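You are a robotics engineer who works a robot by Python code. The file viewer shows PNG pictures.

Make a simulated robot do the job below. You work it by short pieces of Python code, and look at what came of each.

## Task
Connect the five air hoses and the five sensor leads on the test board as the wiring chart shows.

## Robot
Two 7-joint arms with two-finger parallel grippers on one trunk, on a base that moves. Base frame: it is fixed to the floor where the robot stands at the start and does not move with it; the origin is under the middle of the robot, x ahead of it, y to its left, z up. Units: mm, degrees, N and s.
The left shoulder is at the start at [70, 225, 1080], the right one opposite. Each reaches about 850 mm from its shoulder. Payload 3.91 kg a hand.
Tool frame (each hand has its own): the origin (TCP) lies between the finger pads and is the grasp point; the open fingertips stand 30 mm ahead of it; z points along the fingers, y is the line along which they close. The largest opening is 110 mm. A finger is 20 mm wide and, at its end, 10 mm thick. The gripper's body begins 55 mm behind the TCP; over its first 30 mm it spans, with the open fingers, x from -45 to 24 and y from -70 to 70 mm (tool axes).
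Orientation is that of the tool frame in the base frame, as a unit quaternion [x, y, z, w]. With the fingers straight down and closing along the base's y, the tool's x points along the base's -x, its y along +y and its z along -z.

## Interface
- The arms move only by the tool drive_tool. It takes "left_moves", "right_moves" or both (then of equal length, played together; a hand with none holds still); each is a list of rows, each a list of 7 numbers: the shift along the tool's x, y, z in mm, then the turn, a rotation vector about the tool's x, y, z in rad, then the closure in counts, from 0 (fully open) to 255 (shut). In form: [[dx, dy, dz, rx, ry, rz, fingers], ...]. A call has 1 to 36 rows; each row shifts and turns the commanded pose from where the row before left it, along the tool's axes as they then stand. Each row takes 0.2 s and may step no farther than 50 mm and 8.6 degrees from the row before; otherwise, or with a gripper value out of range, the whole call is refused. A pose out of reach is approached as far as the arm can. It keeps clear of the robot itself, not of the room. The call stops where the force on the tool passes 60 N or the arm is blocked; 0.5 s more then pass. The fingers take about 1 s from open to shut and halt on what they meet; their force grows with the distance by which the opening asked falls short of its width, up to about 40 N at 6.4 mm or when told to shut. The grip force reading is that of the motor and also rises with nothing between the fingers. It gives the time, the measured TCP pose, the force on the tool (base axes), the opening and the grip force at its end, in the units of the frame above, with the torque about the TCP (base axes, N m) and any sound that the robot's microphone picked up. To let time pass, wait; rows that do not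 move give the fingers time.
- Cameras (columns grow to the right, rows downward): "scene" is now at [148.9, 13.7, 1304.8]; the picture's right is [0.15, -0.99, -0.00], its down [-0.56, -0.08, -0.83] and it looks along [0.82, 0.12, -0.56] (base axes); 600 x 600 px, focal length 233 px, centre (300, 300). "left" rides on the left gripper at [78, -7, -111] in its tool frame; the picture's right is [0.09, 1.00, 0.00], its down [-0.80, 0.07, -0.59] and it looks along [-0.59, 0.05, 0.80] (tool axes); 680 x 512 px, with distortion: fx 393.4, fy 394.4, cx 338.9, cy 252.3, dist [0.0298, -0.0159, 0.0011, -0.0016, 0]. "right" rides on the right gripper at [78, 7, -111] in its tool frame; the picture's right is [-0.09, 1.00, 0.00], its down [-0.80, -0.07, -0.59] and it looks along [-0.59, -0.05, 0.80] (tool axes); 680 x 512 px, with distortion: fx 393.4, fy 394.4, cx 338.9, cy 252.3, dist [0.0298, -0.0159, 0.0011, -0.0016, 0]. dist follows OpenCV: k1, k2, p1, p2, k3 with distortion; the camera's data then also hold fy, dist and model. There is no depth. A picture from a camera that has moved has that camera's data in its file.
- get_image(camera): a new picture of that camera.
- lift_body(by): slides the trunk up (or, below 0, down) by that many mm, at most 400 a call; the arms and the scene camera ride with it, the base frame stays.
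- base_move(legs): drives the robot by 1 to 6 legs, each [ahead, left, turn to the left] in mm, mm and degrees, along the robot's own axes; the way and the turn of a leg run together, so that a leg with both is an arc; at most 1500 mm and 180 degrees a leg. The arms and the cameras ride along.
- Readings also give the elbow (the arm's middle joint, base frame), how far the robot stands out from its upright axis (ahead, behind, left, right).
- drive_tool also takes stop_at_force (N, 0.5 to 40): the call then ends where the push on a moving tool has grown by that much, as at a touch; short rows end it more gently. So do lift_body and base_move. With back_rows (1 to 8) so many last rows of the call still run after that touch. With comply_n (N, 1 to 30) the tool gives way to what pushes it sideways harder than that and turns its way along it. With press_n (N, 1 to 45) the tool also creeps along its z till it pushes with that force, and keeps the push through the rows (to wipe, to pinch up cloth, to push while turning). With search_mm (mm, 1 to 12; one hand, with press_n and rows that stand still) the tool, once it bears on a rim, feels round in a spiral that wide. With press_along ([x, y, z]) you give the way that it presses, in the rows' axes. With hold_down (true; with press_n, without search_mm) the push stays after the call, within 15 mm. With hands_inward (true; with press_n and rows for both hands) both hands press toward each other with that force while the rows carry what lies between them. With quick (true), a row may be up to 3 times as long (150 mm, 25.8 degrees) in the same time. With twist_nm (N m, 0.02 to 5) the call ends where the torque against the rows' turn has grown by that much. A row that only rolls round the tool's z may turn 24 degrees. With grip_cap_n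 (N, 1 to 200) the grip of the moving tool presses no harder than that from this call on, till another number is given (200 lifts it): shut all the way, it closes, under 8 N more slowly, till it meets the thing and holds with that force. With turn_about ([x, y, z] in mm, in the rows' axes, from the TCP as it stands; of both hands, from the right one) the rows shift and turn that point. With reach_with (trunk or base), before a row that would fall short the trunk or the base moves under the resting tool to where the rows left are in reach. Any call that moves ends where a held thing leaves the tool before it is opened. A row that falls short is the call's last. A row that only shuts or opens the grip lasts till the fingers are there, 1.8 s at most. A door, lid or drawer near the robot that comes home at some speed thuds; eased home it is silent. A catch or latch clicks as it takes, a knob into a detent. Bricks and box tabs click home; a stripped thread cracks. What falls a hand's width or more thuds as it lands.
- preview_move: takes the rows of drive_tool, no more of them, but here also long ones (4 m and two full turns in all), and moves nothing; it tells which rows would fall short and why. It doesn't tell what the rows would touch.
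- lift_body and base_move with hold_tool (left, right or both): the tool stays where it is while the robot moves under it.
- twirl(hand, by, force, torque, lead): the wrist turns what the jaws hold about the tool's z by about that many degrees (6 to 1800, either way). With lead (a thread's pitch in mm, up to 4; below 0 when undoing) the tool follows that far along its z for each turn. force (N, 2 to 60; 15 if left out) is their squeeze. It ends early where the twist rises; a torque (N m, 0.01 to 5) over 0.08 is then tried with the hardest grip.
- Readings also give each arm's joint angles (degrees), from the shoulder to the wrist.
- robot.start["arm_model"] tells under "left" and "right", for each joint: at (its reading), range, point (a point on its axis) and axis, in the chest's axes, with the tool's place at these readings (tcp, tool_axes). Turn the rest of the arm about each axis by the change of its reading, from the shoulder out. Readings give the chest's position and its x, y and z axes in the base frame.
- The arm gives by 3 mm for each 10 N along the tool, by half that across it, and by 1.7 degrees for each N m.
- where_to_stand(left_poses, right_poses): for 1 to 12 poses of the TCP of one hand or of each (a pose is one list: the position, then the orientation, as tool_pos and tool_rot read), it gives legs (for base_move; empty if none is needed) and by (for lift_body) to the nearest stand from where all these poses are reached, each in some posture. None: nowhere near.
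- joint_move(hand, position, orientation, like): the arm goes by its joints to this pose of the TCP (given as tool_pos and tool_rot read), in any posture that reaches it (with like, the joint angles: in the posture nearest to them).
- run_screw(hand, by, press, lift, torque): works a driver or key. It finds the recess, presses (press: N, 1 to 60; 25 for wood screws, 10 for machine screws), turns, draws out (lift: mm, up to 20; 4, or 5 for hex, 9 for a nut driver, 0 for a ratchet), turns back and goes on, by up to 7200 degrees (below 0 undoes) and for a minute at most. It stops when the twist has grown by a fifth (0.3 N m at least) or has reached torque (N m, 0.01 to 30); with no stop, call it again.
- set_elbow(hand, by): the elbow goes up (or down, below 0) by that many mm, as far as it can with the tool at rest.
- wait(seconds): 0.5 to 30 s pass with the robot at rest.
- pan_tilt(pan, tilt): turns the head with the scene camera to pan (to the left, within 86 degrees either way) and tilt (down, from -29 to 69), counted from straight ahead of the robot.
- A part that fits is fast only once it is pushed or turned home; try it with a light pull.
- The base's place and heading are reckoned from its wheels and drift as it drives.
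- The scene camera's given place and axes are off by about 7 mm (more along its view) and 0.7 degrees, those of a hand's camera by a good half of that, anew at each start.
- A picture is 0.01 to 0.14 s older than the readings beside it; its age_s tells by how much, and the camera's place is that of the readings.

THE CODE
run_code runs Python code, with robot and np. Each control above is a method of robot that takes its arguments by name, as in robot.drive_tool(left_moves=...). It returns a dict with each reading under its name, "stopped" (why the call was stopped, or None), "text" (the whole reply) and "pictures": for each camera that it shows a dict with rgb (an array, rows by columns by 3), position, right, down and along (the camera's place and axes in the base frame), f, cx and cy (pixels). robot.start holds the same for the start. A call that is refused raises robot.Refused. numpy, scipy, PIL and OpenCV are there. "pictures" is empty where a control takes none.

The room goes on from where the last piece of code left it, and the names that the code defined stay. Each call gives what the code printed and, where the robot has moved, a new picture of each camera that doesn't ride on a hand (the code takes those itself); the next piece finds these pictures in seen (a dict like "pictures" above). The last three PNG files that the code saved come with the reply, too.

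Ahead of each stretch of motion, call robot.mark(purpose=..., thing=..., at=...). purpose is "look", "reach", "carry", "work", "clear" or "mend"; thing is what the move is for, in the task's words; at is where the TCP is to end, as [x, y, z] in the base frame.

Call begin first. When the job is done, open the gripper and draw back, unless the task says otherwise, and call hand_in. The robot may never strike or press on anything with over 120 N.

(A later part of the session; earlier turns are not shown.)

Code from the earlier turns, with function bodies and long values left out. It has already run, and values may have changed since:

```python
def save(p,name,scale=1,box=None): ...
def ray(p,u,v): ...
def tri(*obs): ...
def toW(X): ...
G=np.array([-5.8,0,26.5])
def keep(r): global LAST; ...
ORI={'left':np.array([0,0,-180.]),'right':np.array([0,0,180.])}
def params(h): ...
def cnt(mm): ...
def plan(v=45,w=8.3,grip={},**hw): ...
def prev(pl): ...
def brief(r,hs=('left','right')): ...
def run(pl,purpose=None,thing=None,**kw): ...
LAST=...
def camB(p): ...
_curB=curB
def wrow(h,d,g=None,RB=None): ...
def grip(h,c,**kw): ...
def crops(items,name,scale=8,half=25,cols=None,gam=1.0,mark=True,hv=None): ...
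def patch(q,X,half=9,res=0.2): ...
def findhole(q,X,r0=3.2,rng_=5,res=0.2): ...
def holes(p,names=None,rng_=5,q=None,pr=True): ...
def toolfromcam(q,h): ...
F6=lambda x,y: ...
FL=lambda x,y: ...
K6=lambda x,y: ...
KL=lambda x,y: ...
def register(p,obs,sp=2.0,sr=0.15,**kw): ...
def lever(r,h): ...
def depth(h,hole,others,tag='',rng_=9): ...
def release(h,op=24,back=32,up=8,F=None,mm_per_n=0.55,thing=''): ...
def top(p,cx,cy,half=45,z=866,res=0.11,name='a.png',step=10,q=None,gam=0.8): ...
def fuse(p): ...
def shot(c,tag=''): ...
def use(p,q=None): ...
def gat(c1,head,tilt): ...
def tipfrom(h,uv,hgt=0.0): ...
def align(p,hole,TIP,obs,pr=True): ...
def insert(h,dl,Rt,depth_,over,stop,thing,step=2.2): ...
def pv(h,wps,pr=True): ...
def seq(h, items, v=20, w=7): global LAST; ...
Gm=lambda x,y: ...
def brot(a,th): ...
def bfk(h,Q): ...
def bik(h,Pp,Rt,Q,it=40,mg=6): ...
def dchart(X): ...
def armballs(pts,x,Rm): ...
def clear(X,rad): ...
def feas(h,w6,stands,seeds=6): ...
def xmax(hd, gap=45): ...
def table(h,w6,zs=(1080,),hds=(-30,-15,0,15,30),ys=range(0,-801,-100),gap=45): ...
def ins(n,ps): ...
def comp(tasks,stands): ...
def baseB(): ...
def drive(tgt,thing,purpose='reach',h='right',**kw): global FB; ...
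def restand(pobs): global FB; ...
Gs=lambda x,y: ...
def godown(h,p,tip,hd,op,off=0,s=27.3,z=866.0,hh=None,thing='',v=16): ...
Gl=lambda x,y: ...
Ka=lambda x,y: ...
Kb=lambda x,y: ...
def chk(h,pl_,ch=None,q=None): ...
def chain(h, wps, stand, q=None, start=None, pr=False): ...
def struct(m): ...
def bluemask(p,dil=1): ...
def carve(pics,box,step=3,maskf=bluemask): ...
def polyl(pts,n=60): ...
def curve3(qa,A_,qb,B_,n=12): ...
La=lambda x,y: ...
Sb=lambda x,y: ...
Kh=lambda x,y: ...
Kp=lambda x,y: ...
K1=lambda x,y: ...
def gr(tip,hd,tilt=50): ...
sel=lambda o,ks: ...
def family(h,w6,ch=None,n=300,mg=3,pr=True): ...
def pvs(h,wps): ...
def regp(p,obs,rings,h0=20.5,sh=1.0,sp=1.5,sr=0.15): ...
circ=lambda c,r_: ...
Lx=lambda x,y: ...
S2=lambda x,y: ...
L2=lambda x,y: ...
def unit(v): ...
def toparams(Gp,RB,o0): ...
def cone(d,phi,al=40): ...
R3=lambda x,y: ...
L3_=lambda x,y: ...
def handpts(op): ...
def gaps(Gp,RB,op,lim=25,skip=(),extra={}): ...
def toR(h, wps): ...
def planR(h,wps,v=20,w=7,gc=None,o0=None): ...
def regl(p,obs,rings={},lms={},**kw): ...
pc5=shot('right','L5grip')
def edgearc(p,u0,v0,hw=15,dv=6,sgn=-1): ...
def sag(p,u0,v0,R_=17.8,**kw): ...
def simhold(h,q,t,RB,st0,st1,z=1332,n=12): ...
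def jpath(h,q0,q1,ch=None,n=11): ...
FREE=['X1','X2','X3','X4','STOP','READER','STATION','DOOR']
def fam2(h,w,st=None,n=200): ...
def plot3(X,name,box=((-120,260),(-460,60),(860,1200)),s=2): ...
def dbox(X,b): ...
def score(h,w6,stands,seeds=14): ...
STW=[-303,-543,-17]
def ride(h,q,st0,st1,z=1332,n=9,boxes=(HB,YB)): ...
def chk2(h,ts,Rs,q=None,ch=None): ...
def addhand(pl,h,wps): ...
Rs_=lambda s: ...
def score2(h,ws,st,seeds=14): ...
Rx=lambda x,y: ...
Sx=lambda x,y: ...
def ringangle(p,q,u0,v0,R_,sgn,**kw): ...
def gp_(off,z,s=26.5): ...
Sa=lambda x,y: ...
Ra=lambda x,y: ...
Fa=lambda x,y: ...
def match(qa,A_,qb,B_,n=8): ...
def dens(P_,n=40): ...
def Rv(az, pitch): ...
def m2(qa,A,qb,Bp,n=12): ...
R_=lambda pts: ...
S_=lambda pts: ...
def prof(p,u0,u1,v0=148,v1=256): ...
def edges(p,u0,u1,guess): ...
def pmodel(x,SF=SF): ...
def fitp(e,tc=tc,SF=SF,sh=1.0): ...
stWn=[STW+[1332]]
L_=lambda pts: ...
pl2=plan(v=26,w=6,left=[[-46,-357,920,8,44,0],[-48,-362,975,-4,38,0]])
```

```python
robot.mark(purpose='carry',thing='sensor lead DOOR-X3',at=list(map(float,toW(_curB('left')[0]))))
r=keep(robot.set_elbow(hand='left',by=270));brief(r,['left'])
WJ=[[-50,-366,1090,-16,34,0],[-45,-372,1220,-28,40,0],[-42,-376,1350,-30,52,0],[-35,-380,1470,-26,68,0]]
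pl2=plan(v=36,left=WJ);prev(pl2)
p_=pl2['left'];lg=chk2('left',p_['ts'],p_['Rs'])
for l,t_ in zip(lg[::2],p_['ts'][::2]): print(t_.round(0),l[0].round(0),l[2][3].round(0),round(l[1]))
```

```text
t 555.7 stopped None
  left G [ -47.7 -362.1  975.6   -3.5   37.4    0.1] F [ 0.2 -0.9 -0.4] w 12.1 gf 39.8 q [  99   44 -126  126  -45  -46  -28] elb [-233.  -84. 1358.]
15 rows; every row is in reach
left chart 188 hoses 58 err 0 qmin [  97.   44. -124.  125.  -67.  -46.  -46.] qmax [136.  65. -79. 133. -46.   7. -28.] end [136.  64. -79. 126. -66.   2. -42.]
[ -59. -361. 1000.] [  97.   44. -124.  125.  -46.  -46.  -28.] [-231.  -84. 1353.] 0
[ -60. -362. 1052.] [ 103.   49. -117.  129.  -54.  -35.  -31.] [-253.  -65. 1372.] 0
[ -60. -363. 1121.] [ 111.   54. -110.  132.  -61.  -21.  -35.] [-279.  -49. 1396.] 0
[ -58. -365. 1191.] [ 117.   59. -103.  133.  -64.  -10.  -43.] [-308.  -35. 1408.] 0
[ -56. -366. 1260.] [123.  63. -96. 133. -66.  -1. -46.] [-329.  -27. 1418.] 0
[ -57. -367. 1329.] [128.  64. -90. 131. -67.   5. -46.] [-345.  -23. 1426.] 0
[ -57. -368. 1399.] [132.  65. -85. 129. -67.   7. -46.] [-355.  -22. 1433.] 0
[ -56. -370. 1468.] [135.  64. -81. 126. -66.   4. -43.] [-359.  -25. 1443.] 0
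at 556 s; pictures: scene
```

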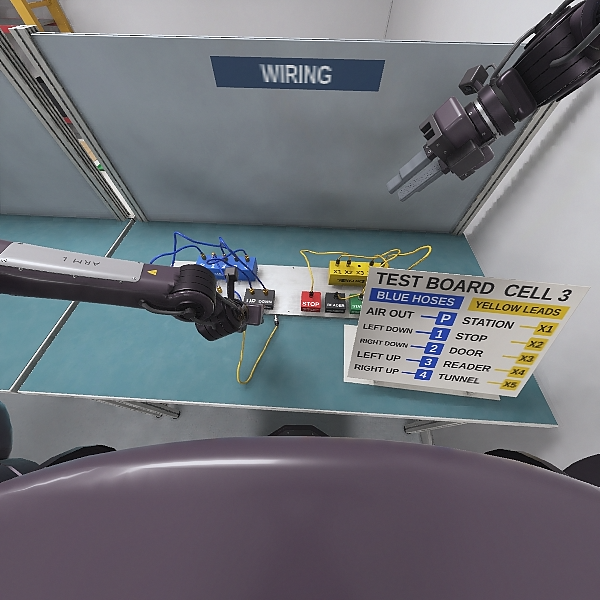

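```python
r=run(pl2,'carry','sensor lead DOOR-X3')
ps=shot('scene','s');pr_=shot('right','r')
save(ps,'a.png',2);save(pr_,'b.png',1.5)
ride('left',np.array(LAST['left_joint angles']),baseB(),STW,n=5)
```

```text
t 559.3 stopped None left joints allow a turn about the tool's z of: [130.0, -210.0]
  left G [ -36.6 -377.9 1471.2  -26.3   68.4    0.1] F [-0.1  0.  -0.9] w 12.1 gf 40.4 q [148  65 -92 127 -62   5 -40] elb [-382.  -24. 1456.]
left ride [-45, -378, 1472] c372 h353 y413 | [17, -424, 1472] c347 h349 y379 | [75, -471, 1472] c335 h333 y356 | [130, -518, 1472] c318 h277 y342 | [181, -566, 1472] c274 h226 y330
at 561 s; pictures: scene, a.png, b.png
```

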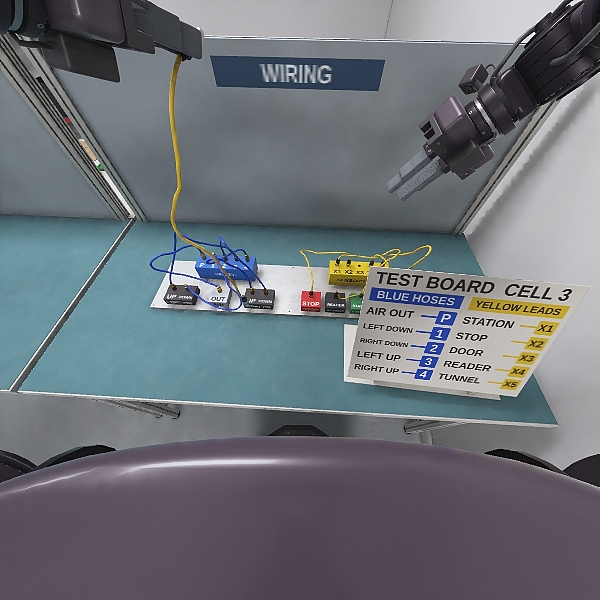

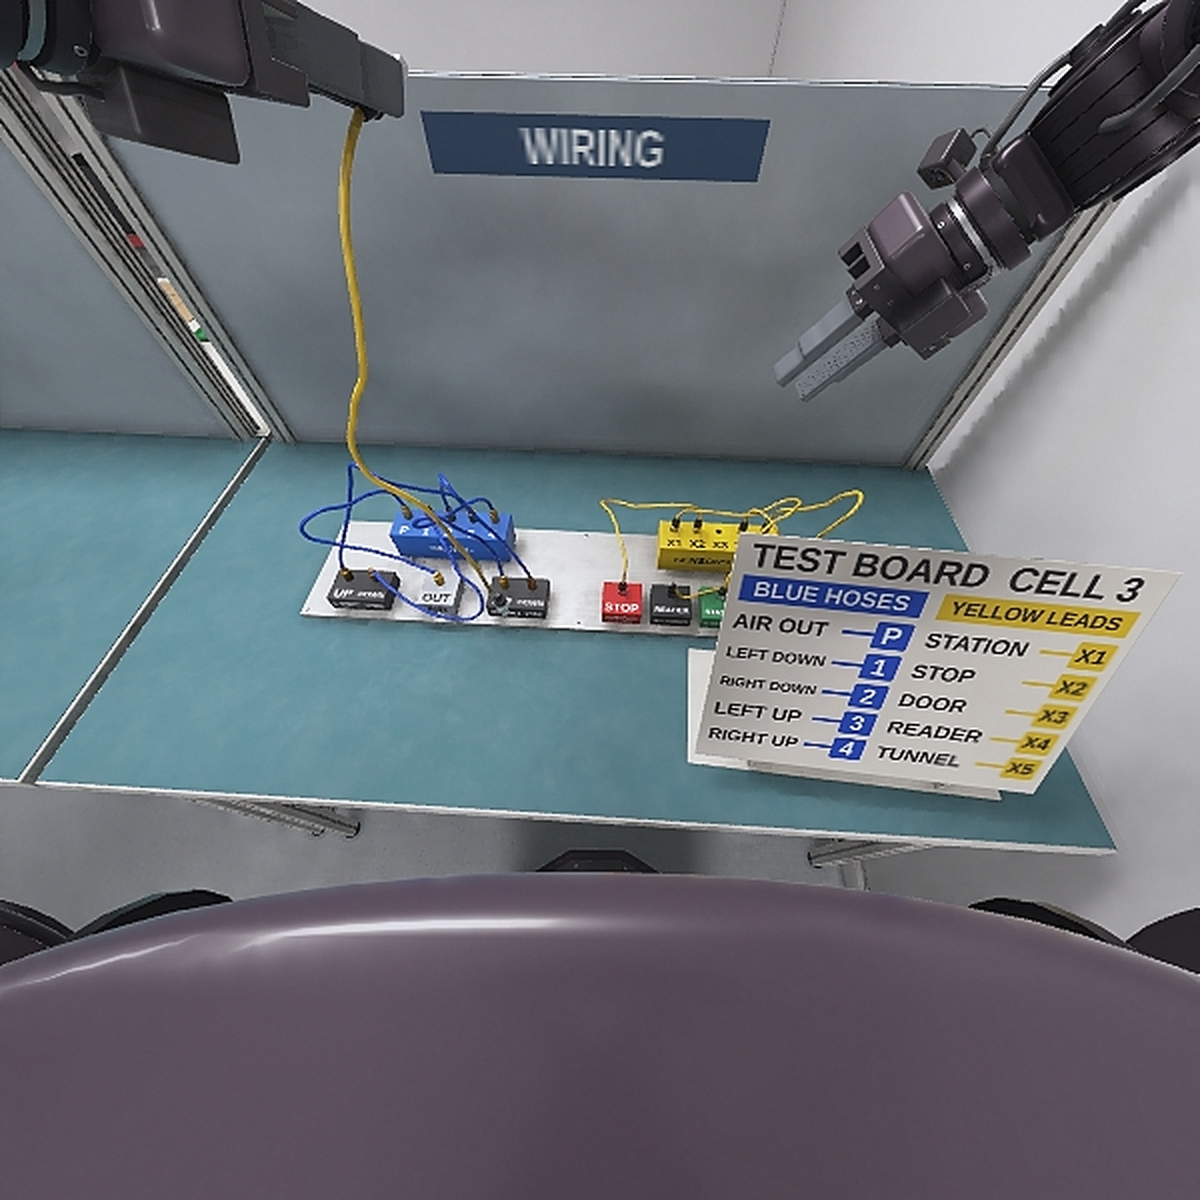

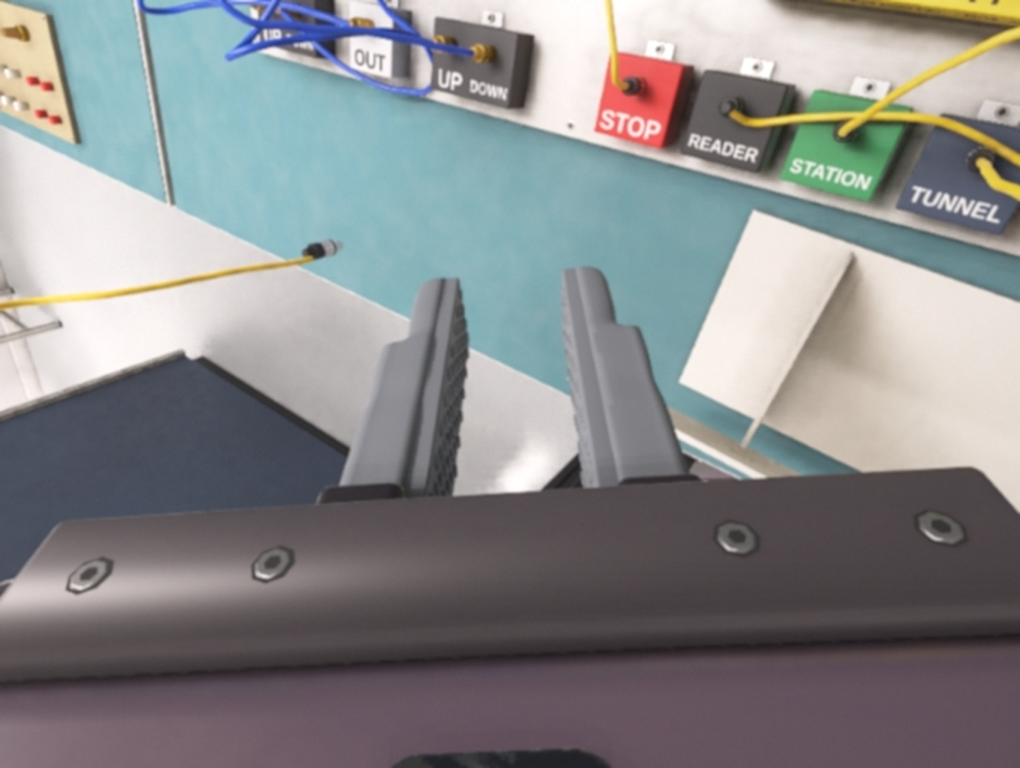

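```python
r=keep(robot.wait(seconds=10))
ps=shot('scene','s');pr_=shot('right','r')
crops([(ps,(245,300)),(pr_,(215,170))],'a.png',8,40,mark=False)
```

```text
at 575 s; pictures: scene, a.png
```

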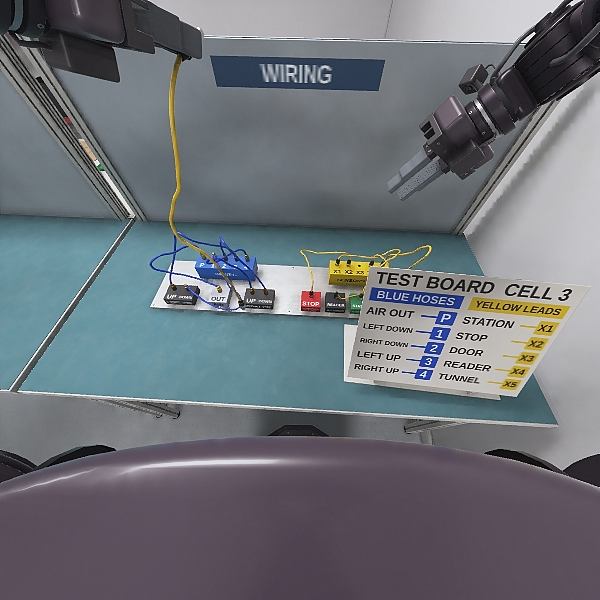

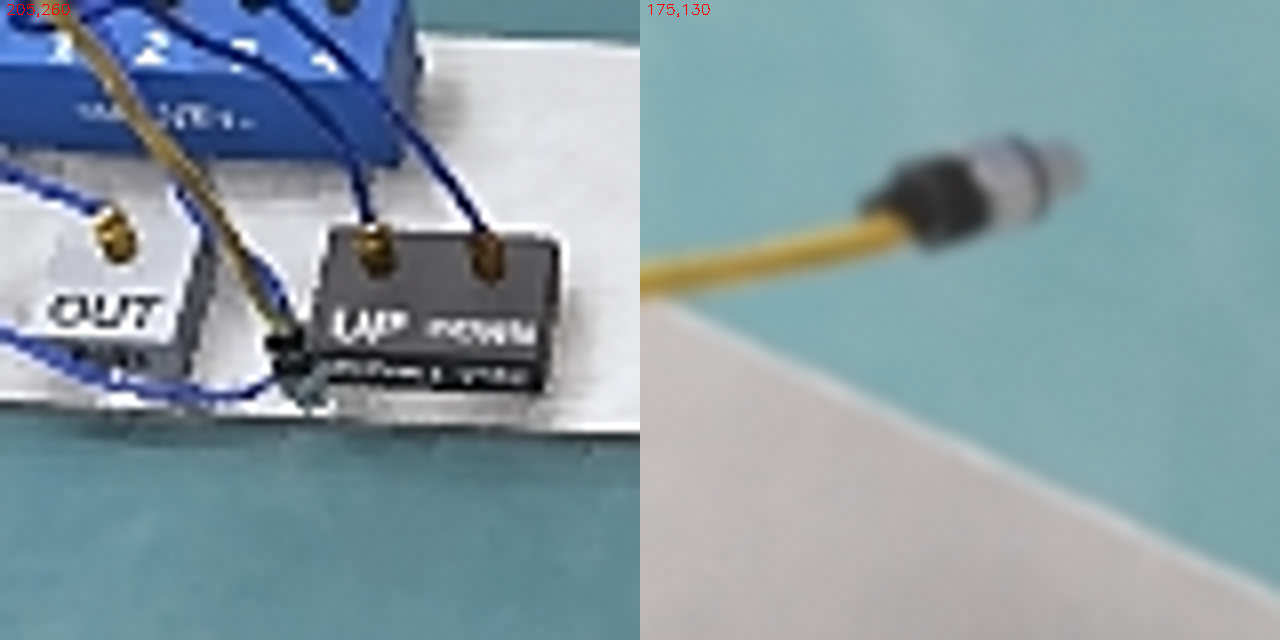

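```python
qs,qr2=camB(ps),camB(pr_)
print('boot',tri((qs,205+280/8,260+335/8),(qr2,175+230/8,130+215/8)),'tip',tri((qs,205+315/8,260+400/8),(qr2,175+445/8,130+165/8)),params('left'))
for Gp in [(150,-900,945),(130,-905,945),(170,-890,945),(110,-910,945),(200,-880,945)]:
    print(Gp,[(ps_,int(score('right',[*Gp,ps_,40,180],stWn,20)[0][0])) for ps_ in (90,105,120,135)])
print([(ps_,int(score('right',ins('DOOR',ps_),stWn,20)[0][0])) for ps_ in (105,120,135)])
for Gp in [(180,-940,1350),(150,-950,1350),(200,-920,1350)]:
    print(Gp,[((az,t_),int(score('left',[*Gp,az,t_,0],stWn,20)[0][0])) for az in (-45,-60) for t_ in (55,68,80)])
```

```text
boot (array([ -89.35, -356.97, 1086.42]), [9.0, 9.0]) tip (array([ -87.7 , -359.4 , 1046.51]), [8.1, 8.1]) [ -36.72 -377.58 1470.58  -26.31   68.21   -0.07]
(150, -900, 945) [(90, 15), (105, 14), (120, -99), (135, -99)]
(130, -905, 945) [(90, 13), (105, 18), (120, -99), (135, -99)]
(170, -890, 945) [(90, 18), (105, 9), (120, -99), (135, -99)]
(110, -910, 945) [(90, 10), (105, 16), (120, -99), (135, -99)]
(200, -880, 945) [(90, 21), (105, -99), (120, -99), (135, -99)]
[(105, 4), (120, 13), (135, 9)]
(180, -940, 1350) [((-45, 55), 12), ((-45, 68), 18), ((-45, 80), 23), ((-60, 55), 20), ((-60, 68), 27), ((-60, 80), 32)]
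(150, -950, 1350) [((-45, 55), 9), ((-45, 68), 14), ((-45, 80), 19), ((-60, 55), 18), ((-60, 68), 24), ((-60, 80), 29)]
(200, -920, 1350) [((-45, 55), 16), ((-45, 68), 22), ((-45, 80), 27), ((-60, 55), 24), ((-60, 68), 31), ((-60, 80), 36)]
at 575 s; pictures: none, as the robot has not moved
```

```python
r=drive(STW,'sensor lead DOOR-X3','carry','left')
for hh in ORI: ORI[hh]=ORI[hh]+[-19.5,0,0]
ps=shot('scene','s');pr_=shot('right','r')
os_=holes(ps,FREE,12);or_=holes(pr_,FREE,12)
save(ps,'a.png',2);save(pr_,'b.png',1.5)
```

```text
from [-508.8  -517.79    2.53] leg [208.3   0.9 -19.5]
t 578.2 stopped None
  left G [ 188.6 -565.9 1468.8  -45.5   68.3   -0.1] F [0.  0.1 0.3] w 12.1 gf 39.9 q [147  65 -92 127 -62   5 -41] elb [ -26. -116. 1454.]
  right G [ 150.7 -859.5 1283.6   63.3   34.8   70.8] F [-0.3  0.1 -0.1] w 24.4 gf 0.0 q [ 127   52 -106   91  -72   44  -48] elb [ -212. -1040.  1451.]
base [-303.4  -541.81  -16.57]
X3 [0.7 3. ] 1.30 0.62 | DOOR [0.9 2.7] 0.76 0.62 | 
X3 [-0.5  3.5] 0.39 0.65 | DOOR [0.2 2.8] 0.60 0.68 |
at 580 s; pictures: scene, a.png, b.png
```

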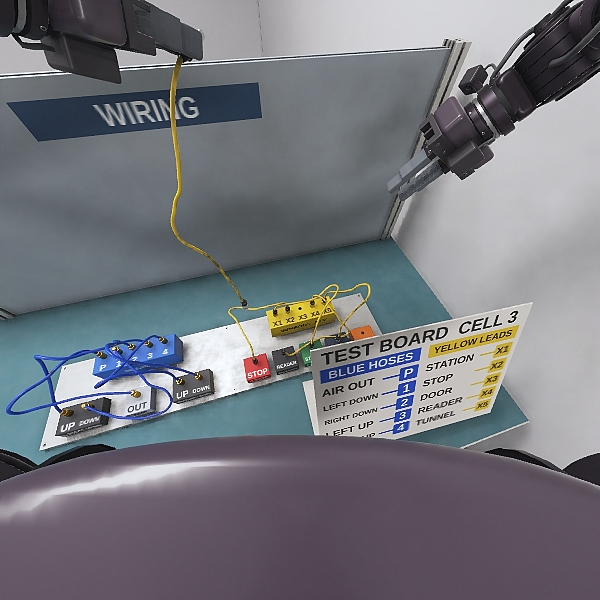

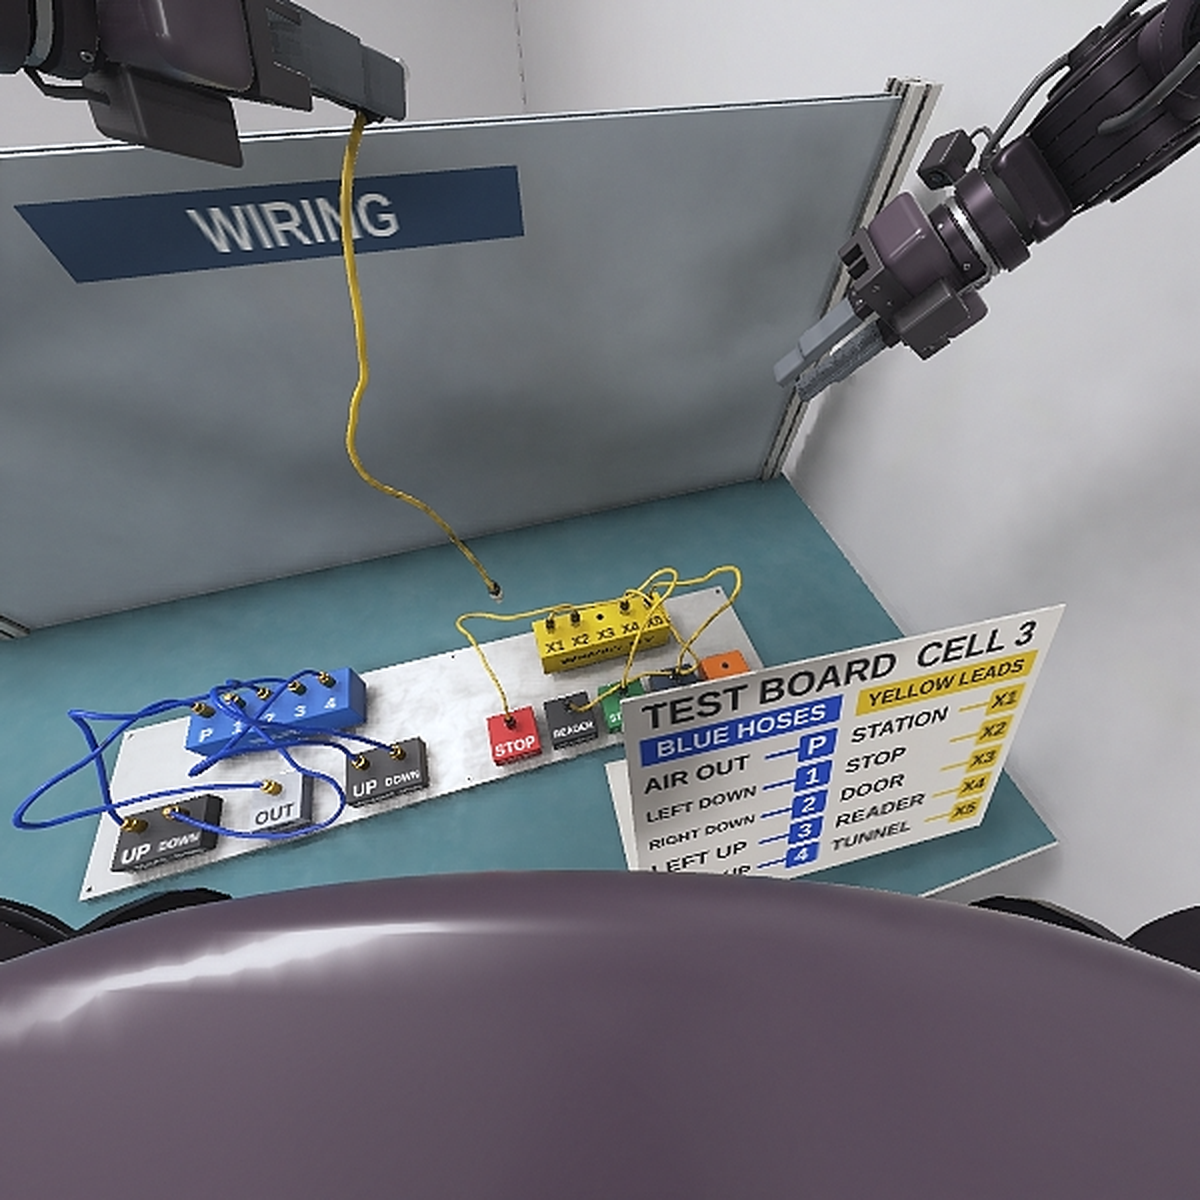

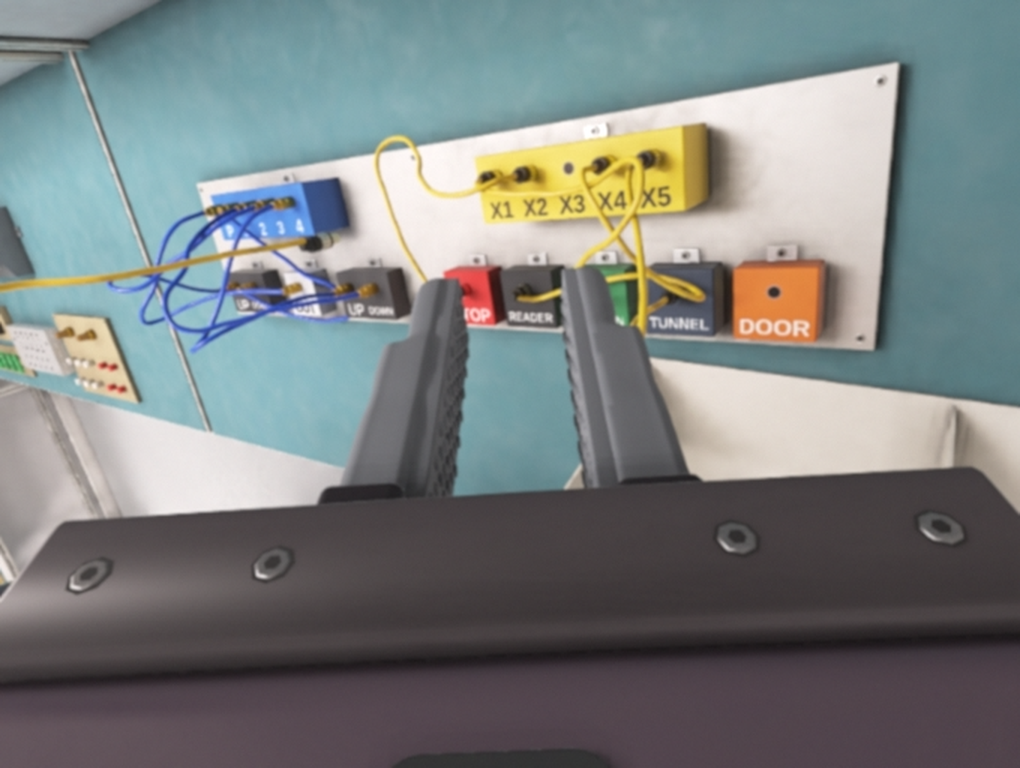

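```python
restand([(ps,os_),(pr_,or_)])
WL=[[285,-670,1470,-46,68,0],[285,-850,1440,-52,68,0],[195,-945,1365,-56,68,0],[165,-952,1340,-57,68,0]]
WR=[[160,-915,1180,80,38,125],[160,-952,1020,96,40,170],[160,-958,948,100,40,180]]
pl2=plan(v=30,w=8.3,left=WL,right=WR,grip={'right':cnt(34)});prev(pl2)
lgs={}
for hh in pl2:
    p_=pl2[hh];lgs[hh]=chk2(hh,p_['ts'],p_['Rs'])
for i in range(0,len(lgs['left']),3):
    XL,rl=armballs(lgs['left'][i][2][None],pl2['left']['ts'][i][None],pl2['left']['Rs'][i].as_matrix()[None]);XR,rr=armballs(lgs['right'][i][2][None],pl2['right']['ts'][i][None],pl2['right']['Rs'][i].as_matrix()[None])
    print(pl2['left']['ts'][i].round(0),pl2['right']['ts'][i].round(0),lgs['right'][i][0].round(0),lgs['right'][i][2][3].round(0),'gap %.0f'%(np.linalg.norm(XL[0][:,None]-XR[0][None],axis=2)-rl[:,None]-rr[None]).min(),'ymin %.0f'%(XR[0][:,1]-rr).min())
```

```text
stand shift [-3.28  2.53  0.25] cost 0.1 [ 0.   0.2 -0.   0.  -0.   0.   0.1 -0.1  0.  -0.  -0.  -0. ]
base [-302.45 -543.05  -16.81]
19 rows; every row is in reach
left chart 202 hoses 220 err 0 qmin [115.   1. -92.  78. -62. -26. -53.] qmax [146.  65. -90. 127. -44.   4. -41.] end [115.   1. -91.  86. -44. -26. -46.]
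right chart 36 hoses 508 err 0 qmin [  84.   21. -142.   30.  -73.   44.  -48.] qmax [ 127.   52. -107.   91.  -53.   81.   -3.] end [  84.   21. -142.   30.  -53.   81.   -3.]
[ 174. -553. 1484.] [ 149. -877. 1306.] [ 127.   52. -107.   91.  -71.   44.  -48.] [ -210. -1043.  1450.] gap 281 ymin -1108
[ 233. -594. 1485.] [ 155. -899. 1278.] [ 123.   51. -109.   85.  -72.   47.  -41.] [ -199. -1044.  1440.] gap 286 ymin -1109
[ 269. -669. 1485.] [ 160. -923. 1228.] [ 118.   49. -112.   77.  -73.   51.  -33.] [ -180. -1041.  1424.] gap 279 ymin -1106
[ 270. -755. 1474.] [ 162. -945. 1167.] [ 111.   44. -117.   68.  -73.   56.  -27.] [ -152. -1032.  1406.] gap 252 ymin -1113
[ 271. -839. 1453.] [ 163. -962. 1104.] [ 104.   37. -124.   56.  -73.   63.  -22.] [ -116. -1013.  1382.] gap 203 ymin -1133
[ 227. -900. 1414.] [ 163. -973. 1040.] [  96.   29. -133.   43.  -68.   72.  -17.] [ -80. -985. 1347.] gap 154 ymin -1144
[ 164. -932. 1365.] [ 164. -978.  975.] [  86.   22. -141.   31.  -56.   80.   -6.] [ -60. -959. 1299.] gap 91 ymin -1149
at 583 s; pictures: scene
```

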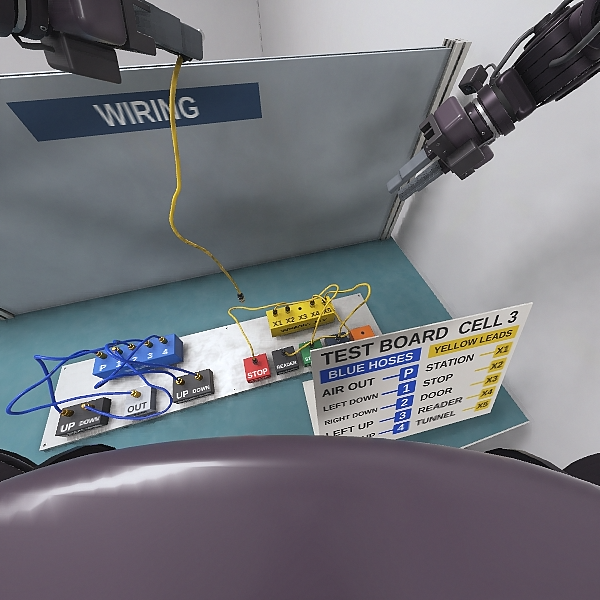

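```python
WL=[[285,-670,1470,-46,68,0],[280,-840,1445,-52,68,0],[200,-922,1388,-56,68,0],[172,-930,1366,-57,68,0]]
WR=[[160,-905,1190,80,38,125],[160,-932,1045,95,40,170],[160,-936,972,99,40,180]]
pl2=plan(v=26,w=8.3,left=WL,right=WR,grip={'right':cnt(34)});prev(pl2)
lgs={}
for hh in pl2:
    p_=pl2[hh];lgs[hh]=chk2(hh,p_['ts'],p_['Rs'])
for i in list(range(0,len(lgs['left']),4))+[-1]:
    XL,rl=armballs(lgs['left'][i][2][None],pl2['left']['ts'][i][None],pl2['left']['Rs'][i].as_matrix()[None]);XR,rr=armballs(lgs['right'][i][2][None],pl2['right']['ts'][i][None],pl2['right']['Rs'][i].as_matrix()[None])
    print(pl2['left']['ts'][i].round(0),pl2['right']['ts'][i].round(0),lgs['right'][i][0].round(0),lgs['right'][i][2][3].round(0),'gap %.0f'%(np.linalg.norm(XL[0][:,None]-XR[0][None],axis=2)-rl[:,None]-rr[None]).min(),'ymin %.0f'%(XR[0][:,1]-rr).min())
```

```text
20 rows; every row is in reach
left chart 228 hoses 222 err 0 qmin [117.   5. -91.  81. -62. -23. -52.] qmax [146.  65. -89. 127. -46.   4. -41.] end [117.   5. -89.  88. -46. -23. -46.]
right chart 61 hoses 508 err 0 qmin [  89.   25. -133.   39.  -73.   44.  -48.] qmax [ 127.   52. -107.   91.  -62.   72.   -6.] end [  89.   25. -133.   39.  -62.   72.   -6.]
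[ 174. -553. 1484.] [ 149. -877. 1306.] [ 127.   52. -107.   91.  -71.   44.  -48.] [ -210. -1043.  1450.] gap 281 ymin -1108
[ 245. -605. 1485.] [ 157. -903. 1267.] [ 122.   50. -109.   83.  -72.   48.  -38.] [ -193. -1042.  1437.] gap 287 ymin -1107
[ 269. -700. 1483.] [ 162. -927. 1200.] [ 114.   46. -114.   73.  -73.   53.  -26.] [ -165. -1036.  1417.] gap 277 ymin -1101
[ 267. -800. 1466.] [ 162. -944. 1128.] [ 106.   40. -120.   62.  -73.   59.  -18.] [ -129. -1021.  1391.] gap 220 ymin -1115
[ 226. -880. 1429.] [ 163. -954. 1054.] [  98.   32. -127.   50.  -70.   66.  -12.] [ -92. -997. 1356.] gap 161 ymin -1125
[ 160. -911. 1381.] [ 163. -957.  989.] [  89.   25. -133.   39.  -62.   72.   -6.] [ -68. -971. 1315.] gap 106 ymin -1128
[ 160. -911. 1381.] [ 163. -957.  989.] [  89.   25. -133.   39.  -62.   72.   -6.] [ -68. -971. 1315.] gap 106 ymin -1128
at 584 s; pictures: scene
```

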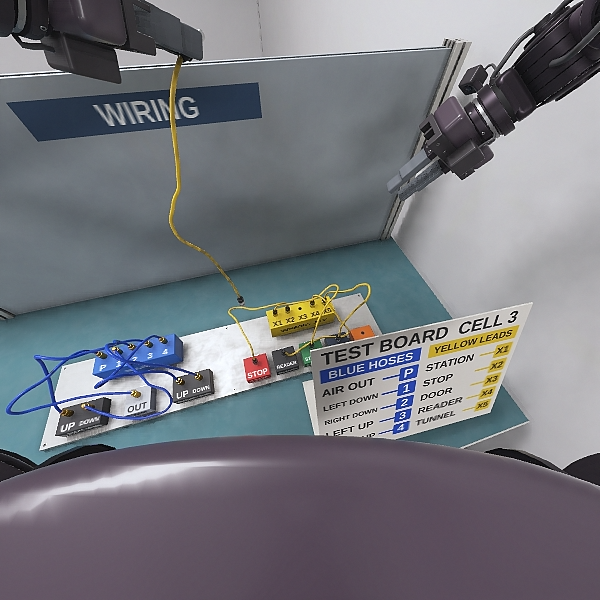

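```python
r=run(pl2,'carry','sensor lead DOOR-X3')
r=keep(robot.wait(seconds=15))
ps=shot('scene','s');pr_=shot('right','r')
save(ps,'a.png',2);save(pr_,'b.png',2)
```

```text
t 589.4 stopped None left joints allow a turn about the tool's z of: [160.0, -260.0] right joints allow a turn about the tool's z of: [200.0, -190.0]
  left G [ 169.1 -930.8 1367.   -56.9   67.7    0.2] F [ 0.4  0.  -1. ] w 12.1 gf 39.8 q [126   4 -98  90 -42 -18 -38] elb [  64. -417. 1506.]
  right G [ 159.1 -935.3  973.8   98.4   40.   179.4] F [-0.  -0.6  1.1] w 34.6 gf 0.1 q [  88   25 -131   38  -68   70  -10] elb [ -74. -968. 1315.]
at 605 s; pictures: scene, a.png, b.png
```

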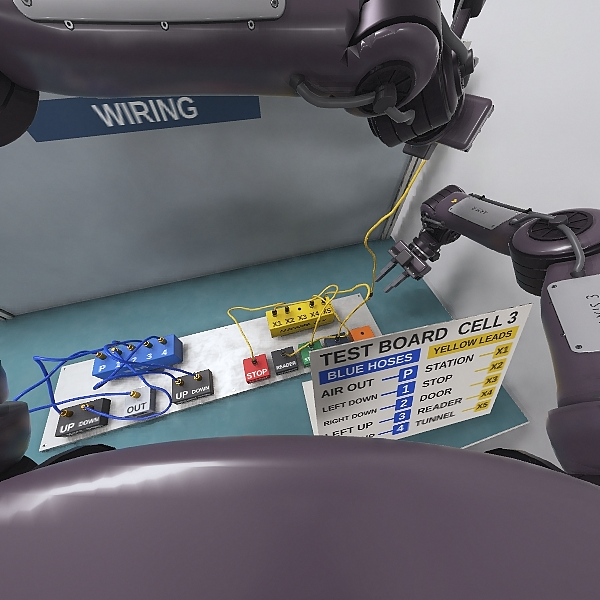

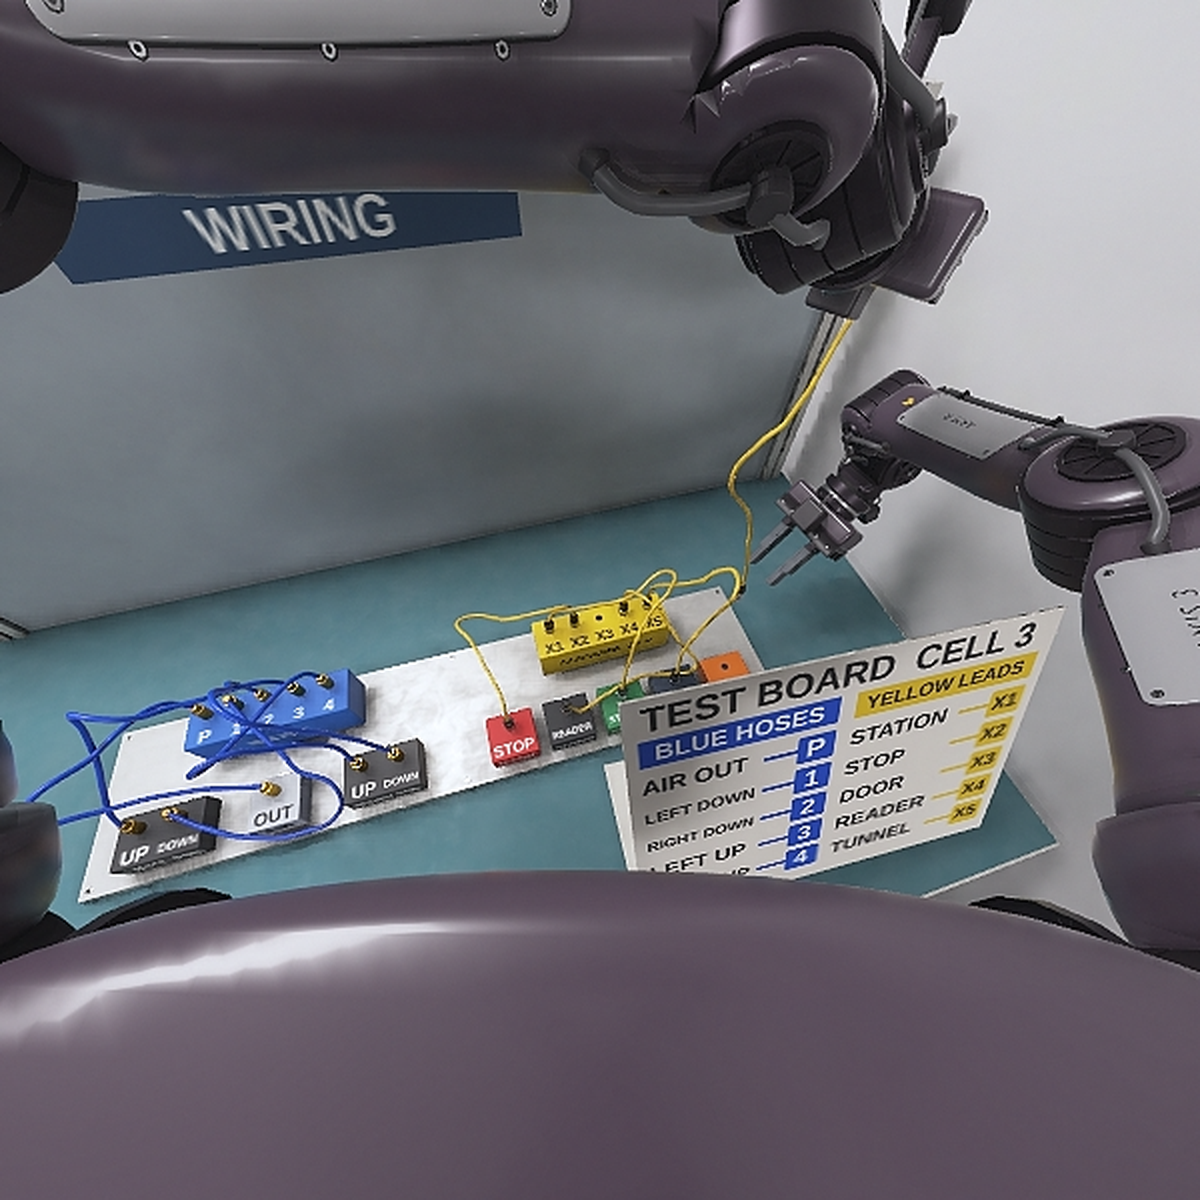

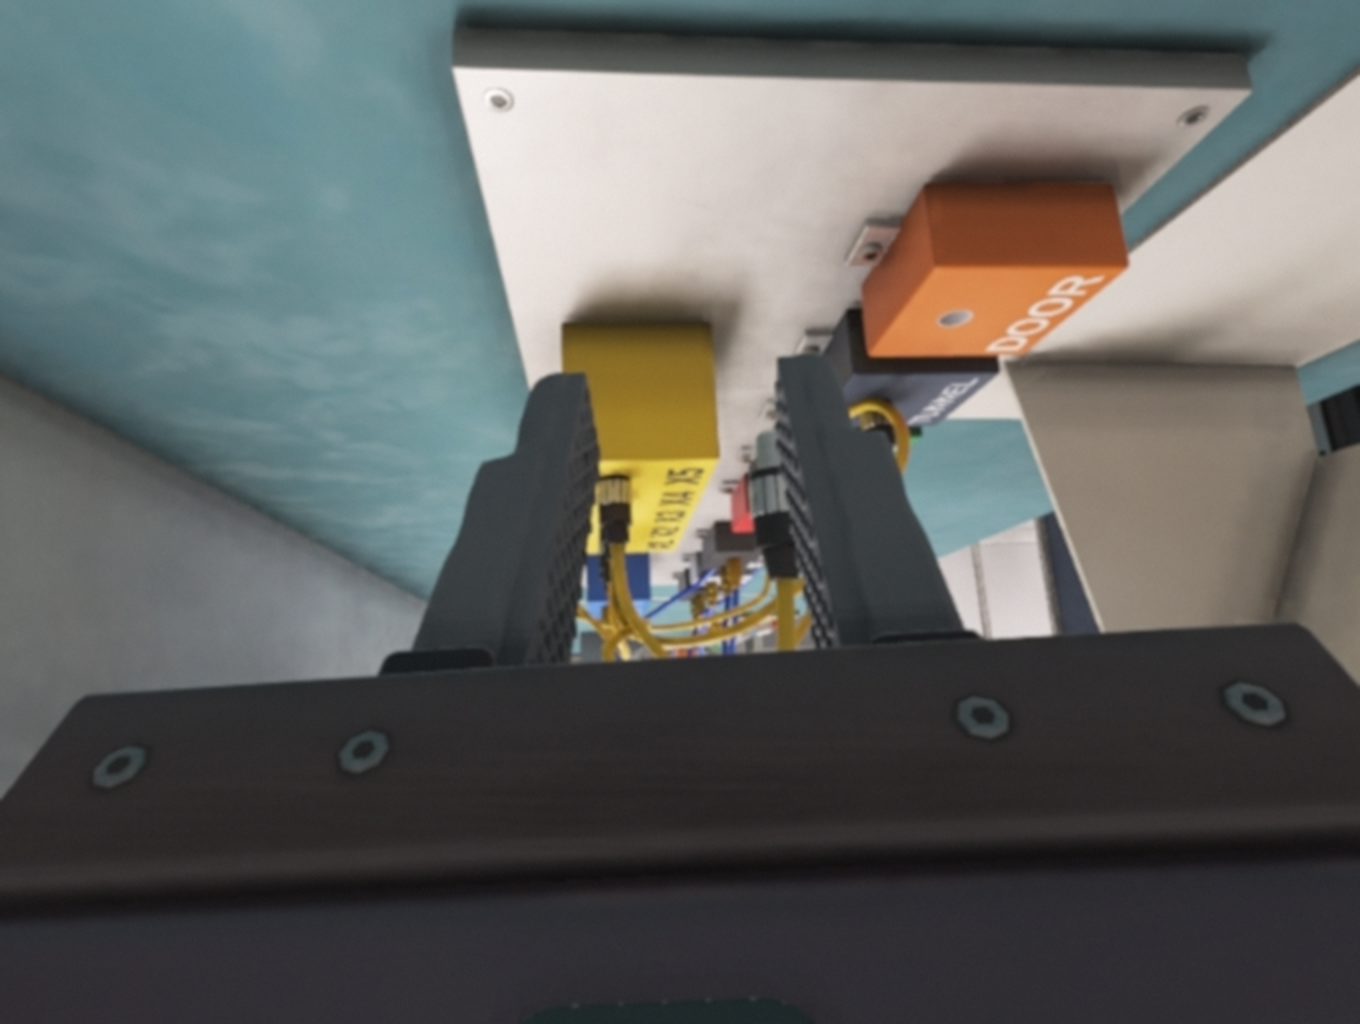

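```python
or_=holes(pr_,['DOOR'],8);os_=holes(ps,FREE,8)
p2=shot('right','r')
crops([(pr_,(385,255)),(p2,(385,255)),(pc5,(338,200))],'a.png',7,32,mark=False,hv=58,gam=0.7)
crops([(ps,(371,294))],'b.png',24,16,mark=False,gam=0.7)
```

```text
DOOR [-0.2  2.3] 0.12 0.55 | 
X3 [ 0.9 -0.2] 1.35 0.63 | DOOR [ 0.2 -0.4] 0.80 0.63 |
at 605 s; pictures: a.png, b.png
```

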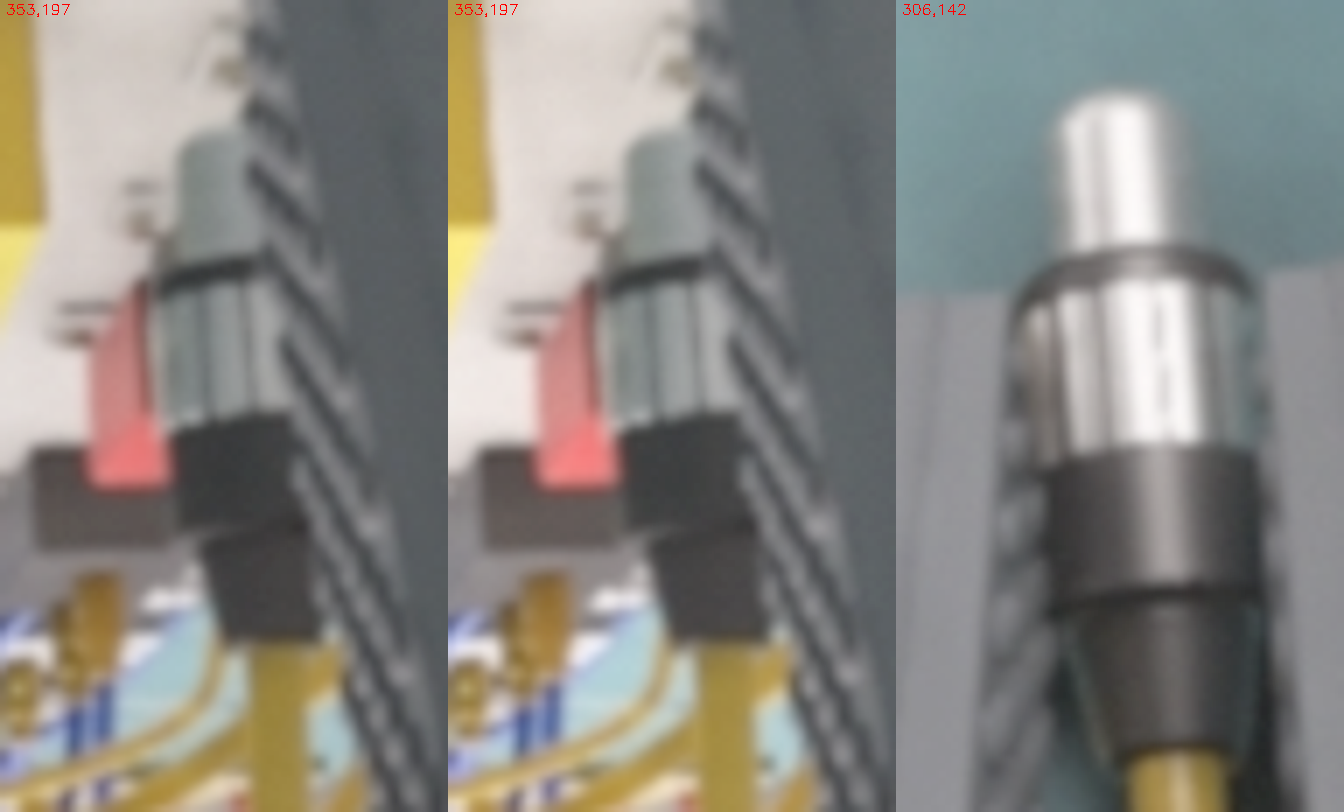

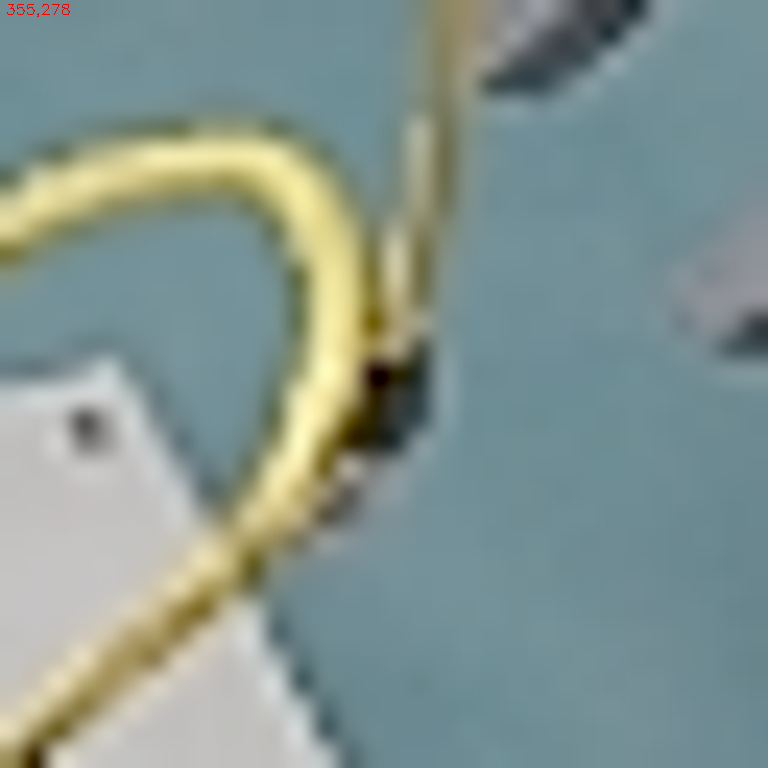

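```python
qr2=camB(pr_);qs=register(ps,os_);prA,qrA=pr_,qr2
bt=tri((qr2,392.2,288.2),(qs,355+398/24-.5,278+348/24-.5));print('boot by scene',bt)
o_,d1=ray(qr2,384.2,215.1);_,d2=ray(qr2,392.2,288.2);rg=39.2/np.linalg.norm(d1-d2);print(rg,o_+d1*rg,o_+d2*rg,d1,d2)
t,Rt=toolfromcam(qr2,'right');print(t+Rt@G,params('right'))
```

```text
reg shift [-0.11  0.04 -0.33] [0.02 0.   0.01] res [ 0.   0.1 -0.  -0.1]
boot by scene (array([ 130.92, -886.55,  993.66]), [0.5, 0.5])
212.87686762164807 [ 131.67 -883.2   954.02] [ 128.6  -874.74  992.17] [-0.21  0.92 -0.32] [-0.23  0.96 -0.14]
[ 160.08 -935.27  973.87] [ 159.44 -935.05  973.72   98.45   39.99  179.41]
at 605 s; pictures: none, as the robot has not moved
```

```python
use(pr_)
pl2=plan(v=12,right=[[136.5,-910,980,101,40,180]]);prev(pl2)
r=run(pl2,'reach','sensor lead DOOR-X3')
pr_=shot('right','r');ps=shot('scene','s')
crops([(pr_,(340,215)),(pc5,(338,215))],'a.png',8,40,mark=False,hv=65,gam=0.7)
```

```text
4 rows; every row is in reach
t 606.0 stopped None right joints allow a turn about the tool's z of: [190.0, -190.0]
  right G [ 135.5 -909.6  979.8  101.    40.1  180.3] F [-0.2  0.1 -0.5] w 34.6 gf 0.3 q [  89   34 -118   52  -72   56   -9] elb [-100. -999. 1323.]
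at 606 s; pictures: scene, a.png
```

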